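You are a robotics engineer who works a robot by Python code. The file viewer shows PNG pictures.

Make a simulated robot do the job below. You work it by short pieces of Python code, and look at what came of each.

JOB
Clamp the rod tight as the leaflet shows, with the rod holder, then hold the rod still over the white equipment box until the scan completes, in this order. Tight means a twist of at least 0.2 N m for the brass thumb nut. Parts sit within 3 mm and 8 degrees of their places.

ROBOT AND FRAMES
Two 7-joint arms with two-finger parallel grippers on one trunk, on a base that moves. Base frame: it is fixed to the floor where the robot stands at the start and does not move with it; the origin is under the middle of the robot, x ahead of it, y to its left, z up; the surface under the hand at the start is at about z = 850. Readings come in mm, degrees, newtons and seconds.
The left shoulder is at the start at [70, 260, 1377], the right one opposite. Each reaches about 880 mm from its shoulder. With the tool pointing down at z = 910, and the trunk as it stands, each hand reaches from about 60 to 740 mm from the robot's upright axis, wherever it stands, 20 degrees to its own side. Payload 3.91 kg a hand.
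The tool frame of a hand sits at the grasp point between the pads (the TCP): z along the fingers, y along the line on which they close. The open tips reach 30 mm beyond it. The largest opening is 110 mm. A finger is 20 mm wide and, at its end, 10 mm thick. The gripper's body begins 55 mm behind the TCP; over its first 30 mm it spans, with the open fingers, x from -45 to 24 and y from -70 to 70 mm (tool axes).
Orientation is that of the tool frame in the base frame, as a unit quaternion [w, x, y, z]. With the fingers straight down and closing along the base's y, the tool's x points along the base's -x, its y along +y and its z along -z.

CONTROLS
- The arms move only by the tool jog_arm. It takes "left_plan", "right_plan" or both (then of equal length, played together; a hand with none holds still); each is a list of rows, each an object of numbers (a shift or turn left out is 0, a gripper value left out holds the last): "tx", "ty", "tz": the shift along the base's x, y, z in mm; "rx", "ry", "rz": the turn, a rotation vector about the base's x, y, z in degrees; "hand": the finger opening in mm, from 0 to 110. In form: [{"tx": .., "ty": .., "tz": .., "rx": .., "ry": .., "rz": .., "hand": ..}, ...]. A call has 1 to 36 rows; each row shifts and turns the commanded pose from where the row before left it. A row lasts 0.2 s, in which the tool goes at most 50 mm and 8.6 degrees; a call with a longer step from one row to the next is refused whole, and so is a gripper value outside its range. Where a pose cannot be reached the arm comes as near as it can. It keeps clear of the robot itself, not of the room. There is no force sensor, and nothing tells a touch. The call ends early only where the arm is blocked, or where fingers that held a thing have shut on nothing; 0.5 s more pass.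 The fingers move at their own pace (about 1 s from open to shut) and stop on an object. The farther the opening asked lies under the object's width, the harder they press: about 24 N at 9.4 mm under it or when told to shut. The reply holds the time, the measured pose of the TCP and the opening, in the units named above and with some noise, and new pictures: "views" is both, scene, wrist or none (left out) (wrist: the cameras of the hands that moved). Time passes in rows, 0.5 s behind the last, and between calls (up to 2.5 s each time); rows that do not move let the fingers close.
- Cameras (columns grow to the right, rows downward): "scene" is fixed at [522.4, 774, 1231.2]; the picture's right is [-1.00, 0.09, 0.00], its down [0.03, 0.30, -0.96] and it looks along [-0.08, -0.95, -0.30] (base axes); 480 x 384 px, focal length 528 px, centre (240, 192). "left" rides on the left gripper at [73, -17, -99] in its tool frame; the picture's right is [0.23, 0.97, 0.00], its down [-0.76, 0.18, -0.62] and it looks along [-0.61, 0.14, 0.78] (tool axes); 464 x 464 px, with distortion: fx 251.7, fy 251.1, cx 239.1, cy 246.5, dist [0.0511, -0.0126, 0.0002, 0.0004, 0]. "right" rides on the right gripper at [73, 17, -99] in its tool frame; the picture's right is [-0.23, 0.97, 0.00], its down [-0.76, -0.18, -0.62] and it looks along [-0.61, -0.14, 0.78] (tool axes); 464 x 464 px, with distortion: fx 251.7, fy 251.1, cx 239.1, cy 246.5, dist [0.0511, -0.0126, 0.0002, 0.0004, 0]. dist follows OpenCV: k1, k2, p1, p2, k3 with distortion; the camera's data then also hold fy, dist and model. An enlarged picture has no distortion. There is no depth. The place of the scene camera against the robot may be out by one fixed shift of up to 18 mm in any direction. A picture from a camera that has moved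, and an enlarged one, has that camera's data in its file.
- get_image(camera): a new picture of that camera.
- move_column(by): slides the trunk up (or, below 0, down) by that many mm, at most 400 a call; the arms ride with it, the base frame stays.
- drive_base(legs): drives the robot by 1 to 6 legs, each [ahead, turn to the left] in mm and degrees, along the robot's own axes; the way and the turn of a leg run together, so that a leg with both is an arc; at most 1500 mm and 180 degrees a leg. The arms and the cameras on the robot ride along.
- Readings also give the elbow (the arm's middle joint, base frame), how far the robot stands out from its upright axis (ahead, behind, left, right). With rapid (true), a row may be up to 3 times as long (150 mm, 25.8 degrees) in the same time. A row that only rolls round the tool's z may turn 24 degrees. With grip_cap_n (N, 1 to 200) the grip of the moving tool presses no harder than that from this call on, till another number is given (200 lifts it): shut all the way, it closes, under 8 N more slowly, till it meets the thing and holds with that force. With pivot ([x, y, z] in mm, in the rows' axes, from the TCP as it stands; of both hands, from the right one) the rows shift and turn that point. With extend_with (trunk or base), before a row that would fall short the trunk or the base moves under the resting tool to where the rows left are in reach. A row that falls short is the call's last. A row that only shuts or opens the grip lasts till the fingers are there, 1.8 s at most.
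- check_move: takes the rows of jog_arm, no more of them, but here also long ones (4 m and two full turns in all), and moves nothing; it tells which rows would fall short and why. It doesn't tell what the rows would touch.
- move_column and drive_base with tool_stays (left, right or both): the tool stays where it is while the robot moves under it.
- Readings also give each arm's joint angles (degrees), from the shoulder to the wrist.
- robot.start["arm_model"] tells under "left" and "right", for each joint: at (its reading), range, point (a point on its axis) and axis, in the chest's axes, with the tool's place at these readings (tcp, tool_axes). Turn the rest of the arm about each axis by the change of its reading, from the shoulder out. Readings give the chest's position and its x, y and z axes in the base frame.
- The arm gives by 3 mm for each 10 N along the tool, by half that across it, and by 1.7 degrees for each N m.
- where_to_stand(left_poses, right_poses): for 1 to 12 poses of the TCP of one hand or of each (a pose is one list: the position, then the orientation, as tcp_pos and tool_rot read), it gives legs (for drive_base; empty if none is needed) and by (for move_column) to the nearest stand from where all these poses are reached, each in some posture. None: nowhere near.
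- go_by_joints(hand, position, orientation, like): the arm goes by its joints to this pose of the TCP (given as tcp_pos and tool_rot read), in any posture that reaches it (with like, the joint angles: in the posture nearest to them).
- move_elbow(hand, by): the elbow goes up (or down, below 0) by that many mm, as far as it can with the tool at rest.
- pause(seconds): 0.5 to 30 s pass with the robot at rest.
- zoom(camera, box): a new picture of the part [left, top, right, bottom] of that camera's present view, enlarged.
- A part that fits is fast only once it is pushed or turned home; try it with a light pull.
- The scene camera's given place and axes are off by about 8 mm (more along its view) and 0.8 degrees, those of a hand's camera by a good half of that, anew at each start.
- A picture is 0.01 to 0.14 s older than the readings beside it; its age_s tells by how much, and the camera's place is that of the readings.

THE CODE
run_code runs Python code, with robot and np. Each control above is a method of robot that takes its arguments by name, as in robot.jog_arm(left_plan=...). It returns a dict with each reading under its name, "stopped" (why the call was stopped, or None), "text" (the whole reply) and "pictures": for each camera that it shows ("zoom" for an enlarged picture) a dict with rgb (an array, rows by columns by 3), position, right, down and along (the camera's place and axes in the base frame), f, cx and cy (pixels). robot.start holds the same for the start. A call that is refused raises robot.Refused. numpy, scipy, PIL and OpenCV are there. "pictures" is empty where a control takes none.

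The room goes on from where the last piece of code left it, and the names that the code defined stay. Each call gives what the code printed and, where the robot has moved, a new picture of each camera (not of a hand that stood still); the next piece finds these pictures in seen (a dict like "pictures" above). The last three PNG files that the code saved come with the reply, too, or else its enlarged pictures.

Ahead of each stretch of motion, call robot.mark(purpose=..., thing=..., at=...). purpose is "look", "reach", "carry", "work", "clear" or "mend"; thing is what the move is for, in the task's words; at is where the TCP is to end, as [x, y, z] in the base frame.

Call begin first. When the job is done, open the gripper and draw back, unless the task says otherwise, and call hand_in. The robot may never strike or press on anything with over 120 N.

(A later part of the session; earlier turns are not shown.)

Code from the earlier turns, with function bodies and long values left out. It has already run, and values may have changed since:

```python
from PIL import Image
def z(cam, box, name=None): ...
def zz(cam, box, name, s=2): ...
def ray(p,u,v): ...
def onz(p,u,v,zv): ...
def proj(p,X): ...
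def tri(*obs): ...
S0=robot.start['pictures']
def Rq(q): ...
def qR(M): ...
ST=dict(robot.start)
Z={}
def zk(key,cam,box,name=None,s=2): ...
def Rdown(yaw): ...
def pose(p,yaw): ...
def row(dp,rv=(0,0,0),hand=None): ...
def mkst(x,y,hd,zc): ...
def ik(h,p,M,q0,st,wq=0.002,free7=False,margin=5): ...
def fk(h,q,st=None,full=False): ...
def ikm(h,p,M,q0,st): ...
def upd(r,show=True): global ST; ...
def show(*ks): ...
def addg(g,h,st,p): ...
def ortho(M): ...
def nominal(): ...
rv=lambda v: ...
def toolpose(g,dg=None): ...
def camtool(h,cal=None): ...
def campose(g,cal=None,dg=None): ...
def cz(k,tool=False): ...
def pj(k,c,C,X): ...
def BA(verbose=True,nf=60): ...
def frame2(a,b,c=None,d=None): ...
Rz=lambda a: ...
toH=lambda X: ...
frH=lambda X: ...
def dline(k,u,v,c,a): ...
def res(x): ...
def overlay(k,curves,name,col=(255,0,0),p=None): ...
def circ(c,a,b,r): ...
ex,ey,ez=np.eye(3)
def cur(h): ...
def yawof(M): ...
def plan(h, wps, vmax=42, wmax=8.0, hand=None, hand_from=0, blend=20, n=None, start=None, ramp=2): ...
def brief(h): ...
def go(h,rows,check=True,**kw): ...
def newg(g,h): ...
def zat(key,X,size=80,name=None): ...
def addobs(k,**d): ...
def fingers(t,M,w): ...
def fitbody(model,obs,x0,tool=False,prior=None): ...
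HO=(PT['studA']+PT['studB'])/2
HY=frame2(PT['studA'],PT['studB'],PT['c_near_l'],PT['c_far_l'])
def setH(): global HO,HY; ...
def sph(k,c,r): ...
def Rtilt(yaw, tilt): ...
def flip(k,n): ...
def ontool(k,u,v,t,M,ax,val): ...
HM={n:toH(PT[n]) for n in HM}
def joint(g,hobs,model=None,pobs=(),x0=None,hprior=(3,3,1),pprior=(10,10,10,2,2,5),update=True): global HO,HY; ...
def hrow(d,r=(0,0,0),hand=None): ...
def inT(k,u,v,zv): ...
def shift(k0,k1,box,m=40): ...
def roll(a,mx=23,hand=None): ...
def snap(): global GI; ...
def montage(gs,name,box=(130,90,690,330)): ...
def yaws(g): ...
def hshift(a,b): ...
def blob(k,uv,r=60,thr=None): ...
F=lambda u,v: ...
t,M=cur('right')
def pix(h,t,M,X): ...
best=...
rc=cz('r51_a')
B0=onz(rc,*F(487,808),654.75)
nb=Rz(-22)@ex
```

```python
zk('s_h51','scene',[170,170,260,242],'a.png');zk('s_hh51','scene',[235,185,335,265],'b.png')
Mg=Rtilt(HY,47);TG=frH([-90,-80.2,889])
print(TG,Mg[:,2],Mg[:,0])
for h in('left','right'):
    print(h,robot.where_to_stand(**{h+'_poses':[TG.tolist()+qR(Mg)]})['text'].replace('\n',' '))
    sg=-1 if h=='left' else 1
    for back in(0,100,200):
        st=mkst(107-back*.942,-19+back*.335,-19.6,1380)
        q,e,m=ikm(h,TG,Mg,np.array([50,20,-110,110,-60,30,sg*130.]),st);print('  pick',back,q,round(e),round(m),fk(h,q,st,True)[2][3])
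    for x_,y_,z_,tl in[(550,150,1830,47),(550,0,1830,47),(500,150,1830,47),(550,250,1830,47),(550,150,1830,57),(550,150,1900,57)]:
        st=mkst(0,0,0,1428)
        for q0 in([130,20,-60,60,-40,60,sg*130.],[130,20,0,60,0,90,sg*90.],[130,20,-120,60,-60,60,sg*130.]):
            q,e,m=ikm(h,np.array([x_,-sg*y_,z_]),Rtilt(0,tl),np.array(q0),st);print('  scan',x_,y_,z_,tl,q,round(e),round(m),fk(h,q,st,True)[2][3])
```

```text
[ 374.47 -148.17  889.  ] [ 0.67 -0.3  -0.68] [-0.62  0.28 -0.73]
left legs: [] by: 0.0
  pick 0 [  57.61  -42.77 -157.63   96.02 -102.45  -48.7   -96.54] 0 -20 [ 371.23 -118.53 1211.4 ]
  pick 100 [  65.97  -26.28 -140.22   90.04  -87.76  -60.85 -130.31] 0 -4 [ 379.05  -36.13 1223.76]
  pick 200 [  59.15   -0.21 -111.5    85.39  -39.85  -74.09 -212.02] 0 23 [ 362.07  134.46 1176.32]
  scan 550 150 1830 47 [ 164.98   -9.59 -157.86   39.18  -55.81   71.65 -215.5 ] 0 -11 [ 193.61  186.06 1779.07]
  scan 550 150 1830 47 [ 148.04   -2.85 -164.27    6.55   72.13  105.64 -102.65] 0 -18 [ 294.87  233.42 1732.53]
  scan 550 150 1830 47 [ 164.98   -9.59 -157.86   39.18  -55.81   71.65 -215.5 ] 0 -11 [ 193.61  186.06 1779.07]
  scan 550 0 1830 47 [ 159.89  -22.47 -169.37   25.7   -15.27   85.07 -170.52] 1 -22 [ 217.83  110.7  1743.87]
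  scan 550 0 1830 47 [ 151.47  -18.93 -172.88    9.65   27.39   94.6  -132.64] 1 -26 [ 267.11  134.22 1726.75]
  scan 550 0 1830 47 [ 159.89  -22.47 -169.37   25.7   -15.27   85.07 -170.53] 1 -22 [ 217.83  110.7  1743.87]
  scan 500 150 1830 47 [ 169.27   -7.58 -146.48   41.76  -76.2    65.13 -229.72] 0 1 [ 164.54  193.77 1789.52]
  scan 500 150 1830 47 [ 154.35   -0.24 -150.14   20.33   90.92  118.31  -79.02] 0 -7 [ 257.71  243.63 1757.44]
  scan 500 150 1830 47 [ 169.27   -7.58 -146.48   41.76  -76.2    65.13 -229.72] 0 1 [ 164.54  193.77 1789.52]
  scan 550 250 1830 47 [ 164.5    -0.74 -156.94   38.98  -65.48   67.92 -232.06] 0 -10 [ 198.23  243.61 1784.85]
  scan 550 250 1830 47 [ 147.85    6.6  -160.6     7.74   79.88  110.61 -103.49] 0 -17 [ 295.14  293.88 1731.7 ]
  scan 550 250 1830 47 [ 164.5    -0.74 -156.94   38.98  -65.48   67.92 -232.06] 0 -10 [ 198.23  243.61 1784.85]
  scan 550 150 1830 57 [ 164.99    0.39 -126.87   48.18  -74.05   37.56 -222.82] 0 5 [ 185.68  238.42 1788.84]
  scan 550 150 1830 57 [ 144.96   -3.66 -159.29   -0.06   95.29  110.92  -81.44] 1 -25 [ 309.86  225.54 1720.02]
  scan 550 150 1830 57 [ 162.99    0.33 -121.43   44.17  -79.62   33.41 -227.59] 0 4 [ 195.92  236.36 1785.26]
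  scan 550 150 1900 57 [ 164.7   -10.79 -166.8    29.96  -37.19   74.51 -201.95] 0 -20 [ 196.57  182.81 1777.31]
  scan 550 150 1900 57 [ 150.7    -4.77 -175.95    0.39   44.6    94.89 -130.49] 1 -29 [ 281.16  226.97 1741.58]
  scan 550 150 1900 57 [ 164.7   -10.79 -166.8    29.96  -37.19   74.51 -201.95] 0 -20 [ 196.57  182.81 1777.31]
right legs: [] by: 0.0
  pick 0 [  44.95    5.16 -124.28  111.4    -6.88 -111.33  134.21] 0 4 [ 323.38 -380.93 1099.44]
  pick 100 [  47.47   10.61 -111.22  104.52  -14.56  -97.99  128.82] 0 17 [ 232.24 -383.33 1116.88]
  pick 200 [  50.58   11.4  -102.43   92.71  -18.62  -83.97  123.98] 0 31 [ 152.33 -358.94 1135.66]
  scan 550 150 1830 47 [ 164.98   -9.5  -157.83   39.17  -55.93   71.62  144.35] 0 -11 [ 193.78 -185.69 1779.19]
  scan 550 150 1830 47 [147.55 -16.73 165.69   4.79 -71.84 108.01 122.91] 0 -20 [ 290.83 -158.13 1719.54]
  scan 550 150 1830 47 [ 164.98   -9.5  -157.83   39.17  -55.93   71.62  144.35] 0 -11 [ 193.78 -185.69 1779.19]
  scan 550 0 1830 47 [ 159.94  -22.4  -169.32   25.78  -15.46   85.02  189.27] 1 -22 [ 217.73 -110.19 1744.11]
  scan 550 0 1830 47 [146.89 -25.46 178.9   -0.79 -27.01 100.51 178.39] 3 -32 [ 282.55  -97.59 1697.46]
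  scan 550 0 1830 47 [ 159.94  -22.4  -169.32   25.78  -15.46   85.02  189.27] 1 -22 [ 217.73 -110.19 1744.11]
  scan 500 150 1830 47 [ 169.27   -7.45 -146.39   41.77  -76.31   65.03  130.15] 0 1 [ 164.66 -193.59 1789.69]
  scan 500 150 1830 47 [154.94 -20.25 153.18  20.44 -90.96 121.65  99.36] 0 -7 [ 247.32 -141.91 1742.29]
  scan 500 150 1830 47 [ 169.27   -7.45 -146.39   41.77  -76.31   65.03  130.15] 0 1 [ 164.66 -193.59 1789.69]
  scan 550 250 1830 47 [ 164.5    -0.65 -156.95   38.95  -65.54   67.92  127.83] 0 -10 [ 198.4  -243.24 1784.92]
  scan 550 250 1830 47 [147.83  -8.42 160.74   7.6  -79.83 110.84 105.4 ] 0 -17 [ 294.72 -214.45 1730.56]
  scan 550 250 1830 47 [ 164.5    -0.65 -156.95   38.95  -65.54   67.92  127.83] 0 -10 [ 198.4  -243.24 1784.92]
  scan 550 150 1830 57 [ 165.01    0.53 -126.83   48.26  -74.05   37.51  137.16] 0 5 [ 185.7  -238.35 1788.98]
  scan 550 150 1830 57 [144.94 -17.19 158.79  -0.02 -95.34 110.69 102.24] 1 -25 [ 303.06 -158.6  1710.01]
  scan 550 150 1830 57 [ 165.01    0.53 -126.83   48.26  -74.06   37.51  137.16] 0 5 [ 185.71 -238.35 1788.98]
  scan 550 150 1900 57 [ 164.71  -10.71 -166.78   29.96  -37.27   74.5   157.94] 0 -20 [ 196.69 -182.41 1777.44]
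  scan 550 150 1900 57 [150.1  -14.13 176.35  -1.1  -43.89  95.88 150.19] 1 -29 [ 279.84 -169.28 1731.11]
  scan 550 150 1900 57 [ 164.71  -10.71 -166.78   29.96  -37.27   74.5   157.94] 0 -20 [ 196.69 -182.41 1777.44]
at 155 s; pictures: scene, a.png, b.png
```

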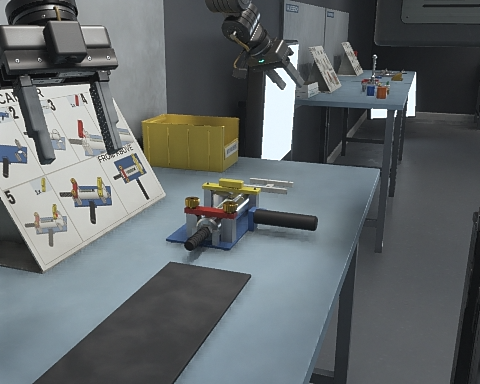

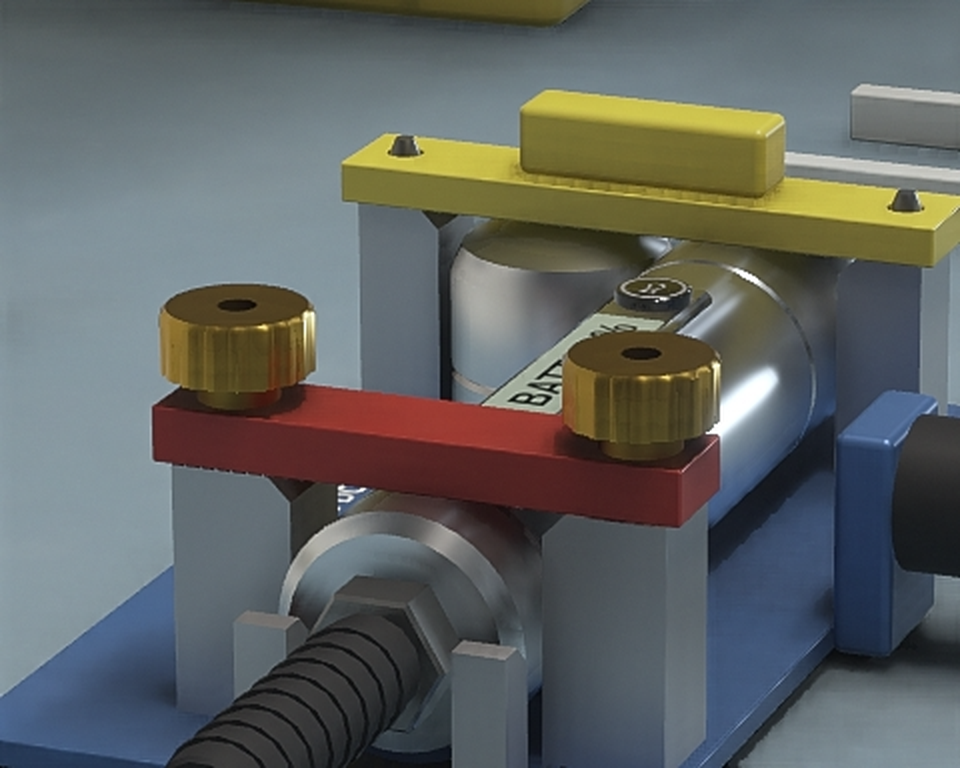

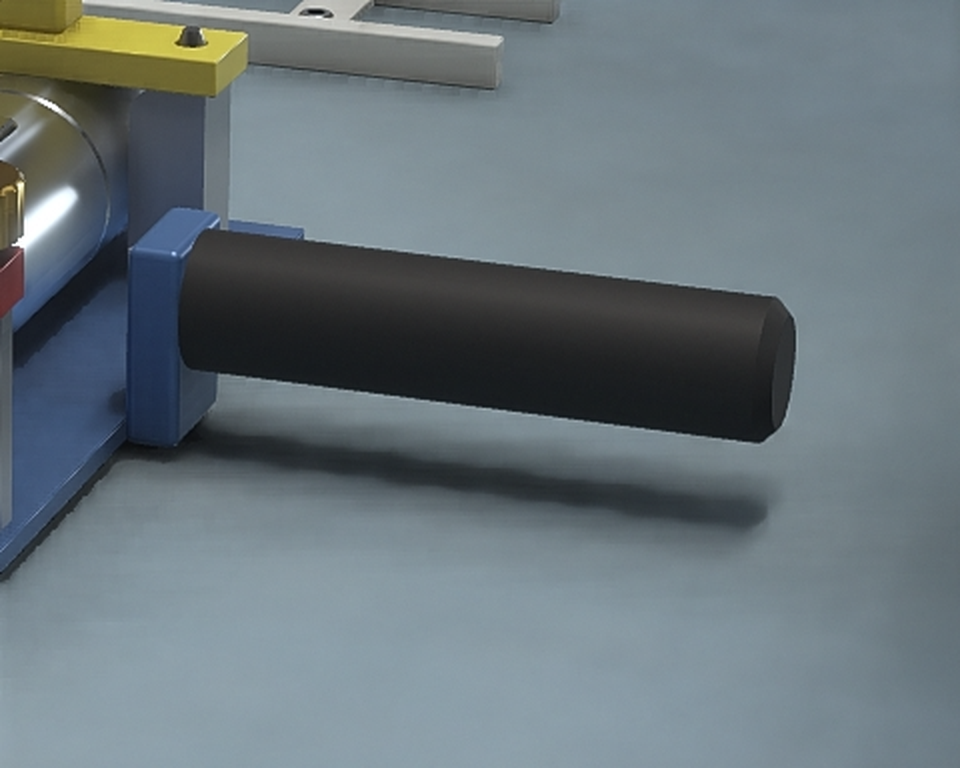

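```python
joint(None,[('s_h51',dict(nutB=(237,304),nutA=(641,353),pinA=(907,190),pinB=(406,136)))],hprior=(1,1,.5))
st=mkst(0,0,0,1428);h='right'
for z_ in(1790,1830,1880):
    out=[]
    for x_ in(250,330,400,470,540):
        for y_ in(0,-150,-300,-450,-600):
            for yw in(-40,-20,0,20,40):
                q,e,m=ikm(h,np.array([x_,y_,z_]),Rtilt(yw,52),np.array([150,10,-120,55,-60,50,130.]),st)
                if e<1:out.append((round(min(m,172-abs(q[6])),1),x_,y_,yw,np.round(q).tolist()))
    out.sort(reverse=True);print(z_)
    for o in out[:6]:print('  ',o)
    print('   yaw0',[o[:3] for o in out if o[3]==0][:10])
```

```text
dg [0. 0. 0. 0. 0. 0.] holder shift [ 0.31 -1.    0.3 ] sd [0.11 0.28 0.07]
1790
   (np.float64(13.9), 540, 0, 40, [156.0, 2.0, -108.0, 50.0, -62.0, 46.0, 125.0])
   (np.float64(12.1), 540, -150, 40, [158.0, 19.0, -110.0, 59.0, -66.0, 48.0, 114.0])
   (np.float64(10.6), 470, 0, 40, [159.0, 9.0, -96.0, 65.0, -68.0, 38.0, 132.0])
   (np.float64(9.2), 540, 0, 20, [161.0, -6.0, -116.0, 47.0, -67.0, 43.0, 138.0])
   (np.float64(8.4), 540, -300, 40, [162.0, 25.0, -128.0, 50.0, -69.0, 63.0, 94.0])
   (np.float64(8.3), 540, -150, 20, [162.0, 14.0, -113.0, 62.0, -71.0, 37.0, 129.0])
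   yaw0 [(np.float64(4.5), 540, -150), (np.float64(4.4), 540, -450), (np.float64(3.3), 540, -300), (np.float64(3.0), 540, 0), (np.float64(-0.8), 470, 0), (np.float64(-1.4), 470, -150), (np.float64(-3.2), 470, -300), (np.float64(-4.8), 470, -450), (np.float64(-6.6), 400, 0), (np.float64(-6.9), 400, -150)]
1830
   (np.float64(9.7), 540, 0, 40, [160.0, -4.0, -127.0, 41.0, -43.0, 64.0, 136.0])
   (np.float64(9.2), 540, -150, 40, [161.0, 10.0, -125.0, 43.0, -62.0, 64.0, 110.0])
   (np.float64(6.5), 470, 0, 40, [163.0, 1.0, -106.0, 48.0, -69.0, 51.0, 124.0])
   (np.float64(6.4), 540, 0, 20, [164.0, -13.0, -138.0, 37.0, -50.0, 64.0, 146.0])
   (np.float64(6.3), 540, -150, 20, [164.0, 5.0, -125.0, 45.0, -71.0, 51.0, 122.0])
   (np.float64(5.5), 540, -300, 20, [164.0, 15.0, -137.0, 41.0, -73.0, 60.0, 104.0])
   yaw0 [(np.float64(4.7), 540, -150), (np.float64(3.9), 540, -300), (np.float64(-2.4), 470, -450), (np.float64(-2.5), 470, 0), (np.float64(-3.0), 470, -150), (np.float64(-4.4), 470, -300), (np.float64(-8.7), 400, 0), (np.float64(-9.1), 400, -150), (np.float64(-11.0), 400, -300), (np.float64(-12.2), 400, -450)]
1880
   (np.float64(2.6), 470, 0, 40, [167.0, -6.0, -132.0, 35.0, -43.0, 75.0, 139.0])
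   (np.float64(2.3), 540, -150, 40, [162.0, 5.0, -145.0, 33.0, -26.0, 82.0, 139.0])
   (np.float64(1.5), 470, -150, 40, [169.0, 5.0, -136.0, 36.0, -64.0, 80.0, 109.0])
   (np.float64(-0.7), 470, 0, 20, [171.0, -15.0, -146.0, 33.0, -44.0, 78.0, 152.0])
   (np.float64(-1.1), 470, -150, 20, [171.0, -2.0, -142.0, 36.0, -72.0, 73.0, 117.0])
   (np.float64(-2.8), 400, 0, 40, [173.0, -7.0, -122.0, 35.0, -71.0, 73.0, 119.0])
   yaw0 [(np.float64(-9.2), 470, -150), (np.float64(-10.1), 400, -150), (np.float64(-10.6), 400, -300), (np.float64(-11.4), 400, 0), (np.float64(-12.2), 470, -300), (np.float64(-17.9), 330, 0), (np.float64(-17.9), 330, -150), (np.float64(-18.4), 470, 0), (np.float64(-18.6), 330, -300), (np.float64(-19.4), 540, -150)]
at 155 s; pictures: none, as the robot has not moved
```

```python
Mg=Rtilt(HY,47);TG=frH([-90,-80.2,889])
robot.mark(purpose='reach',thing='rod holder',at=TG.tolist())
r=upd(robot.drive_base(legs=[[-200,0]]))
def rob2w(X):
    x,y,hd=ST['robot x, y, heading'];c=ST['chest position'];return Rz(hd)@np.array(X,float)+[c[0],c[1],0]
hd=ST['robot x, y, heading'][2]
PG=TG-Mg[:,2]*15+[0,0,55]
t,M=cur('right')
rr=plan('right',[((200,-470,1040),Rtilt(130,12)),((270,-330,1000),Rtilt(45,15)),(PG,Mg)],wmax=8.5,hand=60,blend=200,ramp=1)
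print(len(rr),robot.check_move(right_plan=rr)['text'])
for X,y in[((250,330,1000),110),((280,300,980),110),((300,250,980),110),((200,420,980),110),((300,350,1000),120)]:
    ll=plan('left',[(rob2w(X),Rdown(hd+y))],n=len(rr))
    q,e,m=ikm('left',rob2w(X),Rdown(hd+y),np.array(ST['left_joint angles']),ST)
    print(X,robot.check_move(left_plan=ll)['text'],q,fk('left',q,mkst(0,0,0,1380),True)[2][3])
```

```text
time: 156.8
left_tcp_pos: [447.6, 297.4, 1120.3]
left_tool_rot: [-0.109, 0.861, -0.449, -0.212]
left_gripper_width: 59.4
left_joint angles: [113.8, 37.7, -137.2, 107.9, -79.7, 21.2, -67.1]
left_elbow: [425.7, 373.7, 1487.1]
right_tcp_pos: [101.9, -492.2, 1100.2]
right_tool_rot: [0.051, 0.857, 0.333, -0.389]
right_gripper_width: 50.0
right_joint angles: [109.1, 30.1, -147.3, 114.3, -83.1, 17.5, -83.4]
right_elbow: [148.0, -493.2, 1466.5]
trunk travel left (down, up): [-891.0, 49.0]
robot x, y, heading: [-83.2, 50.2, -19.5]
stands out: [546.0, 284.0, 557.0, 515.0]
chest position: [-79.4, 48.8, 1380.7]
chest axes: [[0.9425, -0.3342, 0.0019], [0.3342, 0.9425, 0.0002], [-0.0019, 0.0004, 1.0]]
32 right hand would fall short: row 30, 31, 32 (row 30: joint 5, 7 at its end (1 is at the shoulder); short by 14.0 mm and 5.0 degrees; another posture of the arm reaches the last pose; with extend_with the robot looks for a place from which the rows are in reach)
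(250, 330, 1000) left hand would fall short: row 27, 29, 31 (row 27: joint 3, 4 at its end (1 is at the shoulder); short by 5.0 mm and 1.0 degrees; the last pose is in reach with the trunk moved by -400.0 mm; with extend_with the robot looks for a place from which the rows are in reach) [  90.43   50.04 -135.94  147.43  -60.93  -36.72  -72.57] [ 329.49  536.7  1359.65]
(280, 300, 980) every row is in reach [  84.2    44.87 -127.01  141.31  -64.76  -33.7   -69.93] [ 352.11  509.89 1332.59]
(300, 250, 980) every row is in reach [  85.86   32.9  -127.02  138.63  -64.26  -30.83  -60.32] [ 398.74  445.24 1337.5 ]
(200, 420, 980) every row is in reach [  77.14   81.88 -123.14  142.32  -59.36  -35.85 -109.11] [ 143.22  631.41 1345.81]
(300, 350, 1000) every row is in reach [  90.13   57.24 -126.12  138.68  -64.34  -26.03  -74.61] [ 295.67  565.14 1362.24]
at 157 s; pictures: scene, right, left
```

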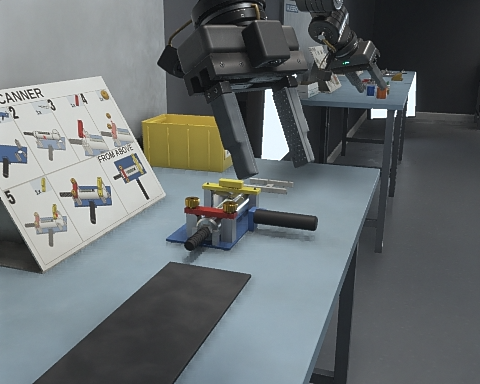

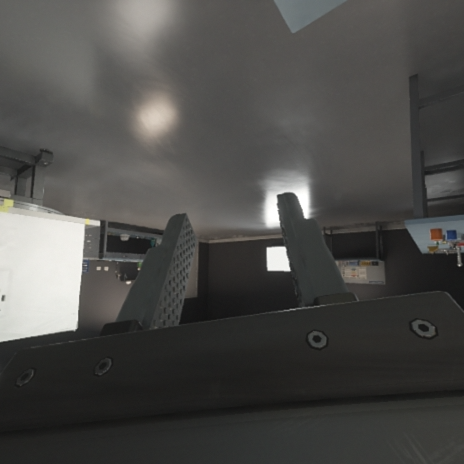

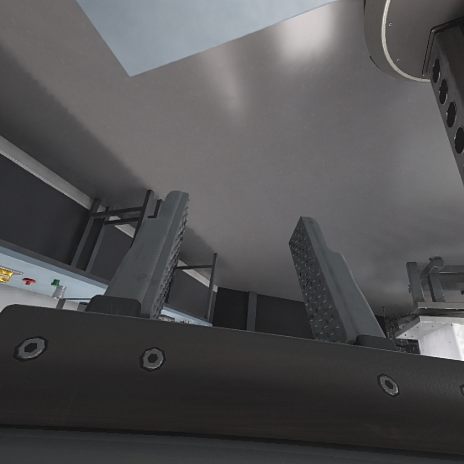

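```python
PG=TG-Mg[:,2]*30+[0,0,75]
q1,e,m=ikm('right',PG,Mg,np.array([50,11,-102,93,-19,-84,124.]),ST);print(q1,e,m,PG)
q0=np.array(ST['right_joint angles'])
for s in np.linspace(0,1,11):
    p_,M_,P_=fk('right',q0+(q1-q0)*s,ST,True);print('  ',p_,M_[:,2],P_[3],P_[5])
```

```text
[ 47.39  15.76 -93.01 110.97  -0.36 -98.61  96.47] 0.00013809969449470567 16.38731773091628 [ 354.95 -140.77  984.46]
   [ 103.15 -491.97 1100.73] [-0.63 -0.35 -0.69] [ 147.89 -493.41 1466.7 ] [ 223.61 -426.44 1232.23]
   [ 149.88 -452.95 1039.01] [-0.44 -0.33 -0.84] [ 162.95 -487.56 1434.07] [ 232.62 -389.48 1197.83]
   [ 195.74 -397.12  988.49] [-0.22 -0.25 -0.94] [ 174.52 -480.45 1399.95] [ 237.7  -349.41 1167.54]
   [ 238.57 -331.17  953.94] [-0.   -0.13 -0.99] [ 182.42 -472.07 1364.78] [ 239.4  -307.46 1142.45]
   [ 277.21 -263.67  937.27] [ 0.2   0.01 -0.98] [ 186.55 -462.42 1329.03] [ 238.51 -265.06 1123.29]
   [ 310.97 -203.36  936.95] [ 0.39  0.11 -0.91] [ 186.86 -451.5  1293.16] [ 235.98 -223.78 1110.33]
   [ 339.06 -157.33  948.3 ] [ 0.56  0.15 -0.82] [ 183.35 -439.35 1257.65] [ 232.8  -185.18 1103.34]
   [ 359.98 -129.65  964.71] [ 0.68  0.11 -0.72] [ 176.08 -426.02 1222.94] [ 229.9  -150.75 1101.59]
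   [ 371.42 -120.5   979.27] [ 0.75  0.01 -0.66] [ 165.15 -411.57 1189.49] [ 227.98 -121.78 1103.87]
   [ 370.57 -126.34  986.64] [ 0.75 -0.14 -0.64] [ 150.71 -396.08 1157.71] [ 227.44  -99.25 1108.63]
   [ 354.95 -140.77  984.46] [ 0.67 -0.3  -0.68] [ 132.96 -379.62 1127.99] [ 228.28  -83.78 1114.1 ]
at 157 s; pictures: none, as the robot has not moved
```

```python
PG=TG-Mg[:,2]*25+[0,0,115]
q1,e,m=ikm('right',PG,Mg,np.array([50,11,-102,93,-19,-84,124.]),ST);print(q1,e,m,PG)
print(min(fk('right',q0+(q1-q0)*s,ST)[0][2] for s in np.linspace(0,1,21)))
r=upd(robot.go_by_joints(hand='right',position=PG.tolist(),orientation=qR(Mg),like=q1.tolist()),False);brief('right');print(ST['right_elbow'])
g='r52';newg(g,'right');zk(g+'_all','right',[0,0,464,464]);overlay(g+'_all',[[frH(HM[n])] for n in('nutA','nutB','pinA','pinB','c_near_l')]+[[frH([-58,-80.2,879]),frH([-174,-80.2,879])]],'a.png')
```

```text
[  45.13   15.63  -84.88  115.04   -2.62 -102.75   90.85] 0.0014083011712022024 12.254054363520169 [ 358.29 -142.27 1021.05]
947.2907132034438
right t 160.8 pos [ 357.9 -142.7 1020.1] yaw -24.17 tilt [ 38.37 -16.97] w 50.0 q [45.0, 15.6, -84.6, 115.4, -3.9, -103.0, 92.1] chest [-78.0, 47.6, 1380.7] stopped None
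[127.3, -376.0, 1119.7]
at 161 s; pictures: scene, right, a.png
```

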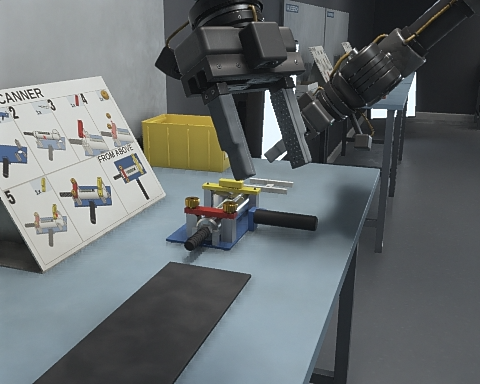

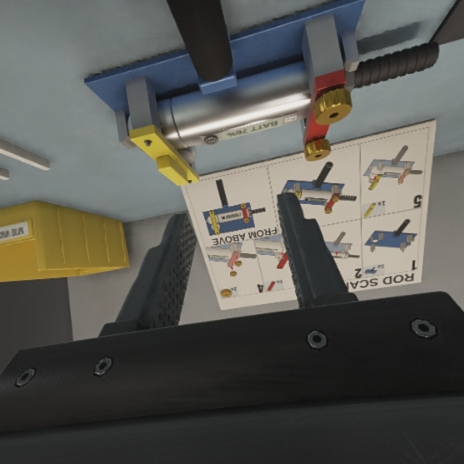

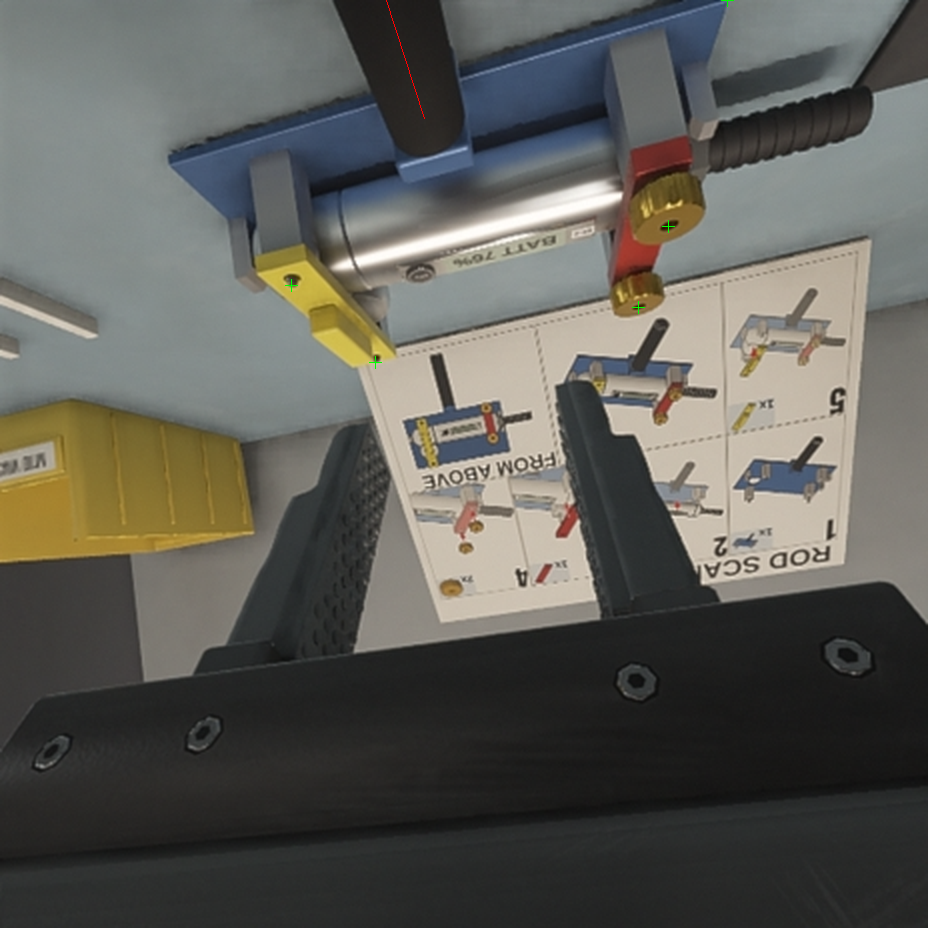

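```python
t,M=toolpose(g)
Mu=Mg@Rz(180);print(Mu[:,0],Mu[:,2])
rr=plan('right',[((t+TG+[0,0,26])/2+[0,0,10],Mg@Rz(-90)),(TG+[0,0,26],Mu)],wmax=8.5,hand=50,start=(t,M),ramp=1,blend=200)
ll=plan('left',[(rob2w((270,320,980)),Rdown(hd+110))],n=len(rr))
c=robot.check_move(right_plan=rr,left_plan=ll)['text'];print(len(rr),len(ll),c)
assert 'every row' in c
r=upd(robot.jog_arm(right_plan=rr,left_plan=ll))
g='r53';newg(g,'right');zk(g+'_all','right',[0,0,464,464]);overlay(g+'_all',[[frH(HM[n])] for n in('nutA','nutB','pinA','pinB','c_near_l')]+[[frH([-58,-80.2,879]),frH([-174,-80.2,879])]],'a.png')
zk('s_'+g,'scene',[235,160,345,248],'b.png')
```

```text
[ 0.62 -0.28  0.73] [ 0.67 -0.3  -0.68]
23 23 every row is in reach
time: 165.9
left_tcp_pos: [280.2, 259.8, 978.8]
left_tool_rot: [-0.003, 0.712, -0.703, 0.001]
left_gripper_width: 59.4
left_joint angles: [83.6, 49.6, -127.8, 142.5, -64.4, -35.7, -73.7]
left_elbow: [410.2, 440.6, 1331.6]
right_tcp_pos: [376.7, -153.7, 914.8]
right_tool_rot: [0.085, 0.896, -0.191, 0.391]
right_gripper_width: 50.0
right_joint angles: [50.9, 8.8, -92.1, 93.5, -62.2, -85.8, -23.0]
right_elbow: [170.6, -344.1, 1141.4]
left joints allow a turn about the tool's z of: [100.0, -250.0]
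right joints allow a turn about the tool's z of: [360.0, -210.0]
trunk travel left (down, up): [-891.0, 49.0]
robot x, y, heading: [-83.1, 50.2, -19.5]
stands out: [526.0, 284.0, 611.0, 343.0]
chest position: [-78.0, 47.2, 1380.7]
chest axes: [[0.9425, -0.3343, -0.0002], [0.3343, 0.9425, 0.0003], [0.0001, -0.0003, 1.0]]
at 166 s; pictures: scene, right, left, a.png, b.png
```

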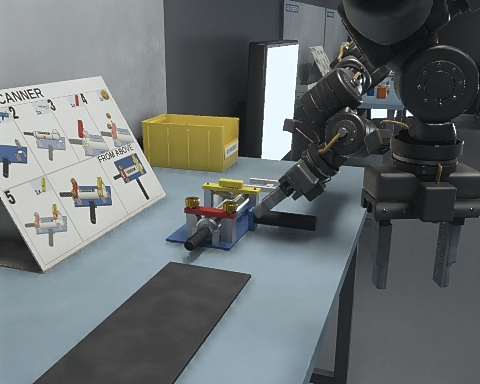

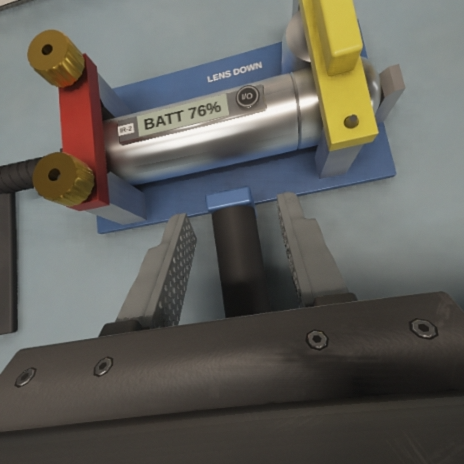

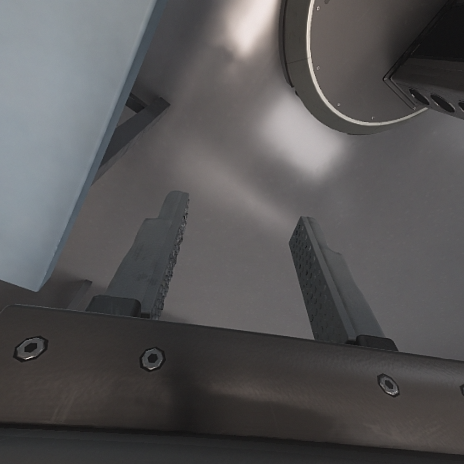

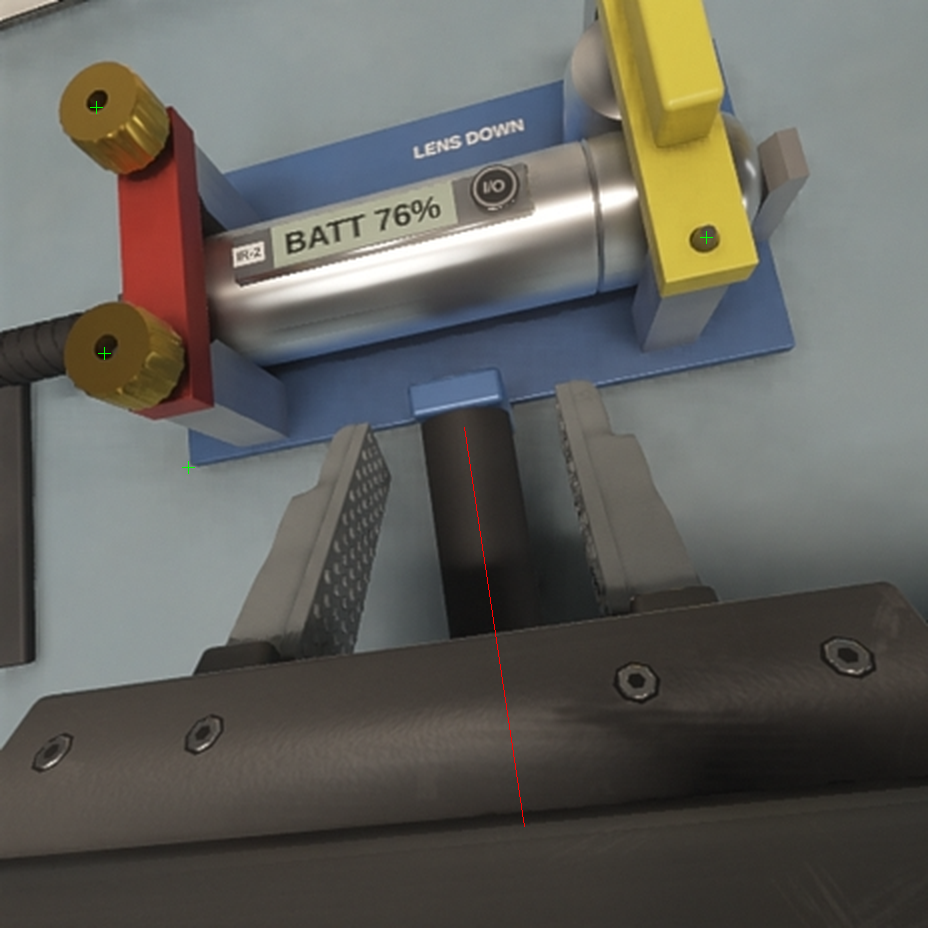

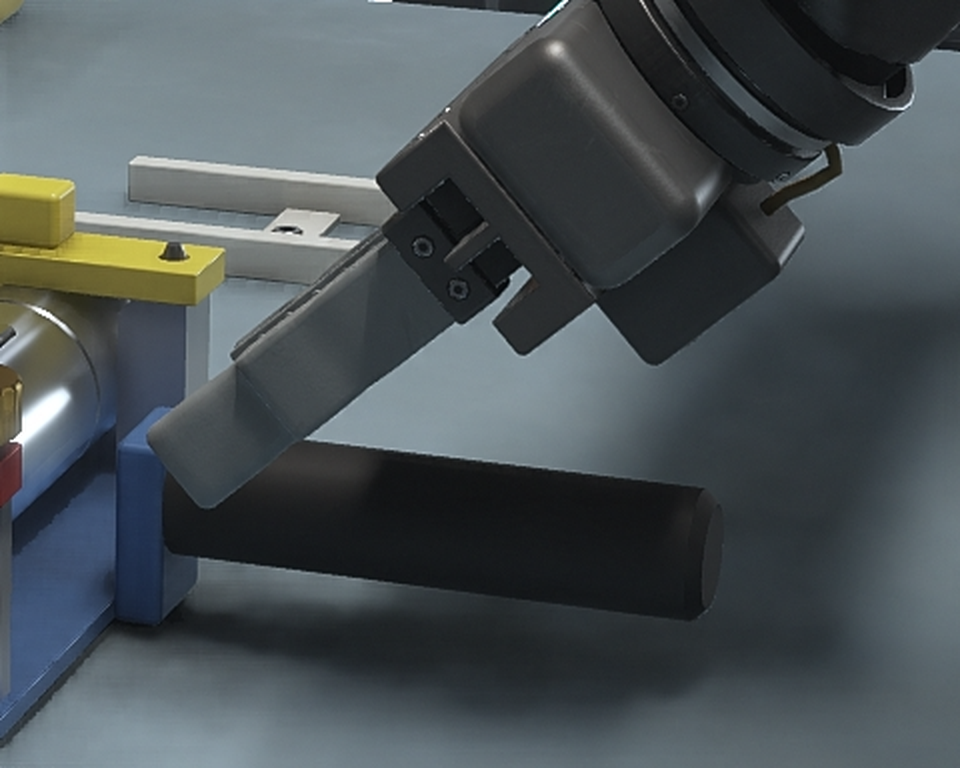

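```python
import inspect
print(brief('right'))
print(HM.keys() if hasattr(HM,'keys') else HM)
print(ST.keys())
```

```text
right t 165.9 pos [ 376.7 -153.7  914.8] yaw 155.86 tilt [ 38.31 -17.3 ] w 50.0 q [50.9, 8.8, -92.1, 93.5, -62.2, -85.8, -23.0] chest [-78.0, 47.2, 1380.7] stopped None
None
dict_keys(['studA', 'studB', 'pinA', 'pinB', 'c_near_l', 'c_far_l', 'hole', 'postA_tl', 'postA_tr', 'postB_fl', 'postB_fr', 'ppA_nr', 'ppA_nl', 'ppB_fl', 'ppB_fr', 'postA_base', 'postB_top', 'postA_top', 'nutB', 'nutA', 'postA_base2', 'studA0', 'c_far_r'])
dict_keys(['stopped', 'text', 'time', 'left_tcp_pos', 'left_tool_rot', 'left_gripper_width', 'left_joint angles', 'left_elbow', 'right_tcp_pos', 'right_tool_rot', 'right_gripper_width', 'right_joint angles', 'right_elbow', 'trunk travel left (down, up)', 'robot x, y, heading', 'stands out', 'chest position', 'chest axes', 'pictures', 'arm_model', "left joints allow a turn about the tool's z of", "right joints allow a turn about the tool's z of"])
at 166 s; pictures: none, as the robot has not moved
```

```python
newg('r54','right')
zk('r54_all','right',[0,0,464,464])
t,M=toolpose('r54');print(toH(t),yawof(M)-HY, Rz(HY).T@M)
def cyl(u0,u1,v,z,r):
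    cs=[]
    for u in (u0,u1):
        cs.append([frH([u,v+r*np.cos(a),z+r*np.sin(a)]) for a in np.linspace(0,2*np.pi,40)])
    cs.append([frH([u0,v,z]),frH([u1,v,z])])
    return cs
cs=cyl(-174,-58,-80.2,879,12.75)+[[frH(HM[n])] for n in HM]
overlay('r54_all',cs,'a.png')
zat('s_r54',frH([-90,-80,890]),110)
overlay('s_r54',cs,'b.png')
Image.fromarray(Z['r54_all']['rgb']).save('c.png')
print(HO,HY)
```

```text
[-86.9  -83.18 915.89] 180.1461309803655 [[ 0.68  0.    0.73]
 [ 0.   -1.   -0.  ]
 [ 0.73  0.   -0.68]]
[ 489.93 -113.53    0.  ] -24.21016619670267
at 166 s; pictures: a.png, b.png, c.png
```

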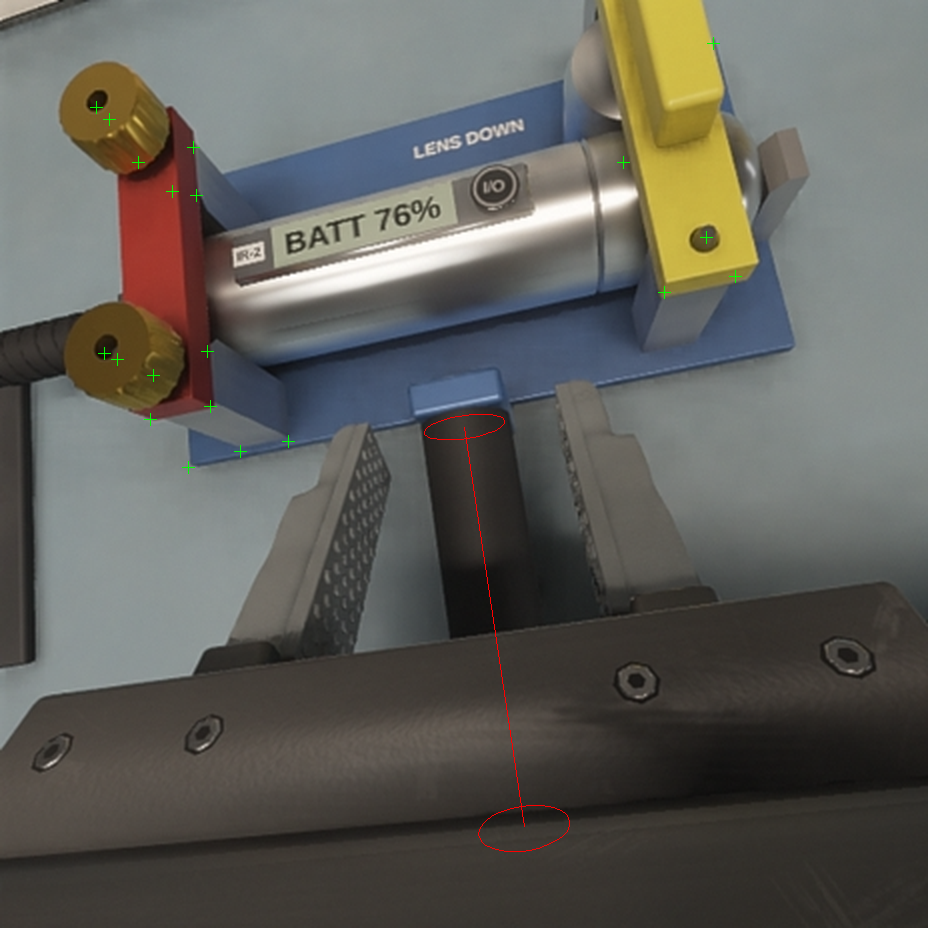

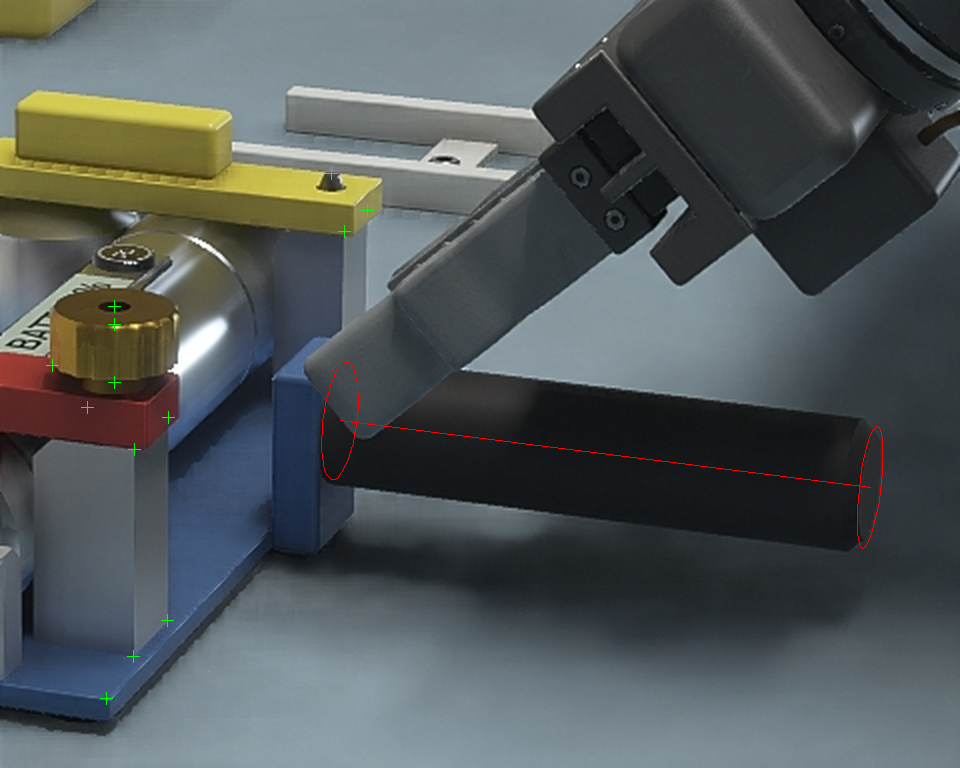

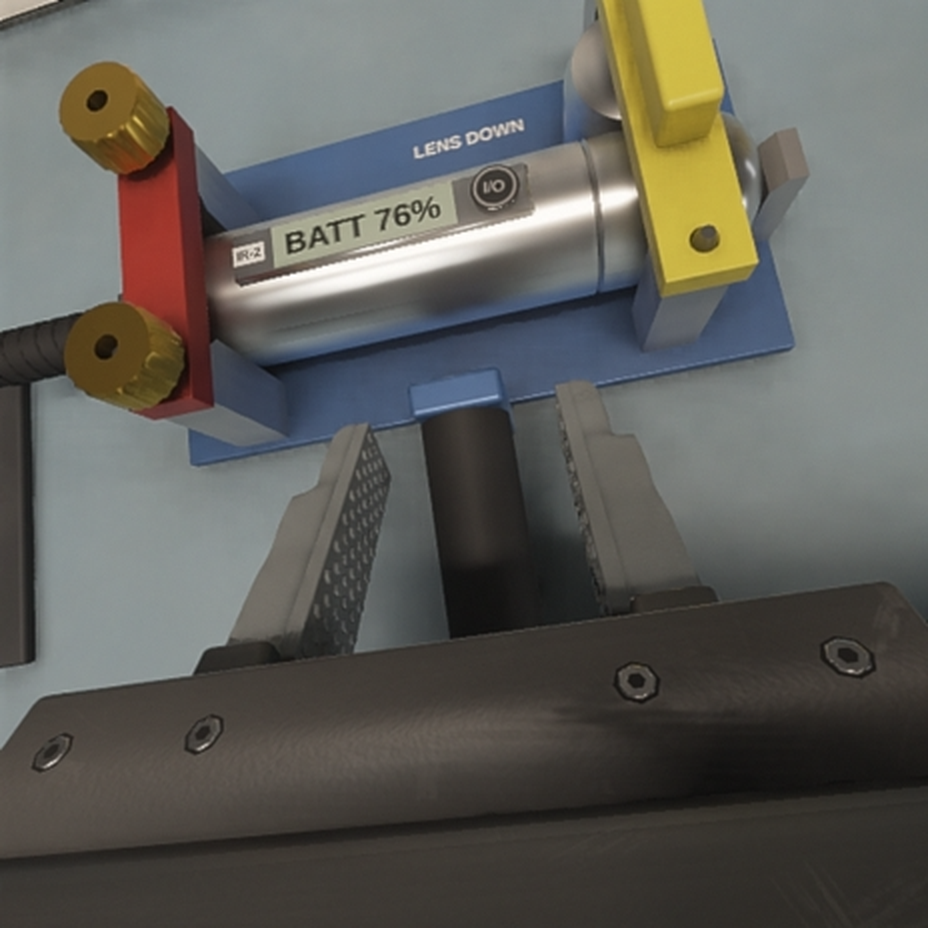

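```python
p,M=cur('right')
d=Rz(HY)@np.array([-3,3.0,-27.0])
robot.mark(purpose='reach',thing='rod holder',at=(p+d).tolist())
go('right',plan('right',[(p+d,None)],vmax=12))
newg('r55','right');zk('r55_all','right',[0,0,464,464])
t,M=toolpose('r55');print(toH(t),yawof(M)-HY)
zat('s_r55',frH([-90,-80,890]),110)
show('r55_all','s_r55')
```

```text
right t 167.2 pos [ 375.2 -147.2  888.9] yaw 155.80 tilt [ 38.31 -17.23] w 50.0 q [54.6, 6.1, -103.2, 89.5, -54.6, -81.7, -19.8] chest [-77.9, 47.7, 1380.7] stopped None
[-91.   -76.52 888.95] 180.0186993343368
at 167 s; pictures: scene, right, a.png, b.png
```

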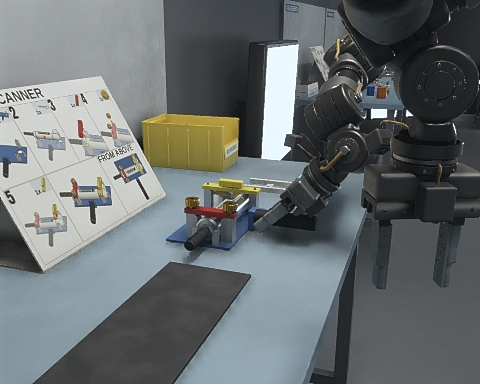

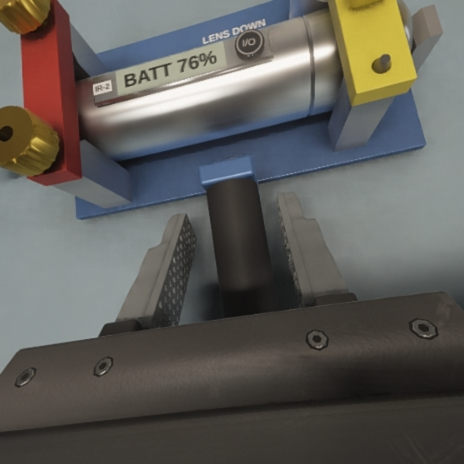

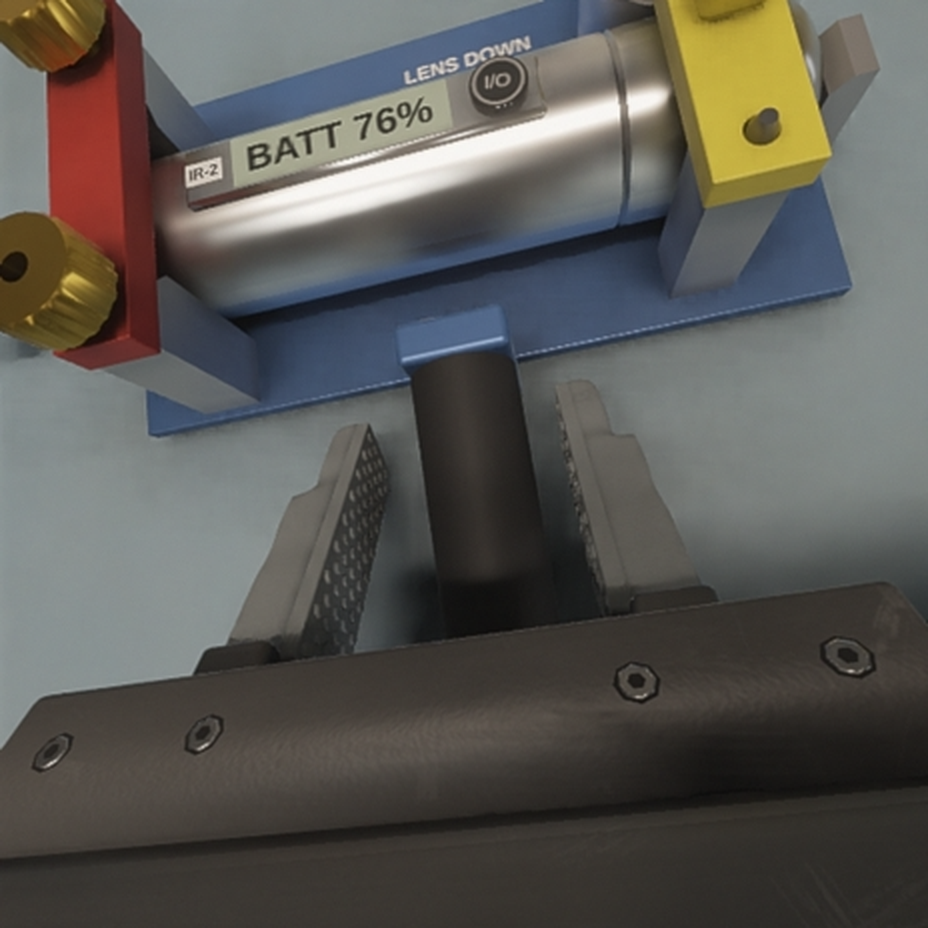

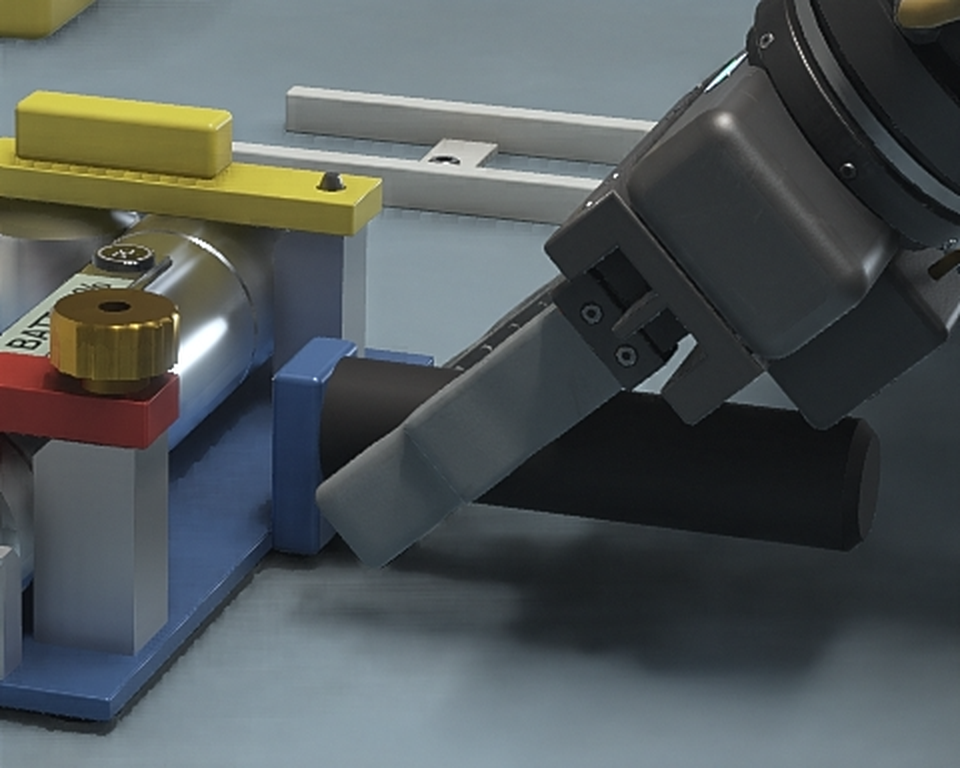

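```python
overlay('r55_all',cs,'a.png')
zat('s_r55b',frH([-150,-80,893]),40);Image.fromarray(np.clip(Z['s_r55b']['rgb'].astype(float)*2.8,0,255).astype(np.uint8)).save('b.png')
print(HM['pinA'],HM['nutA'],HM['c_near_l'])
print(ST['right_tcp_pos'],ST['right_elbow'])
```

```text
[ -32.8  -150.02  912.62] [-36.    0.  927.5] [-46.51  31.89 857.31]
[375.2, -147.2, 888.9] [186.2, -334.6, 1154.4]
at 167 s; pictures: a.png, b.png
```

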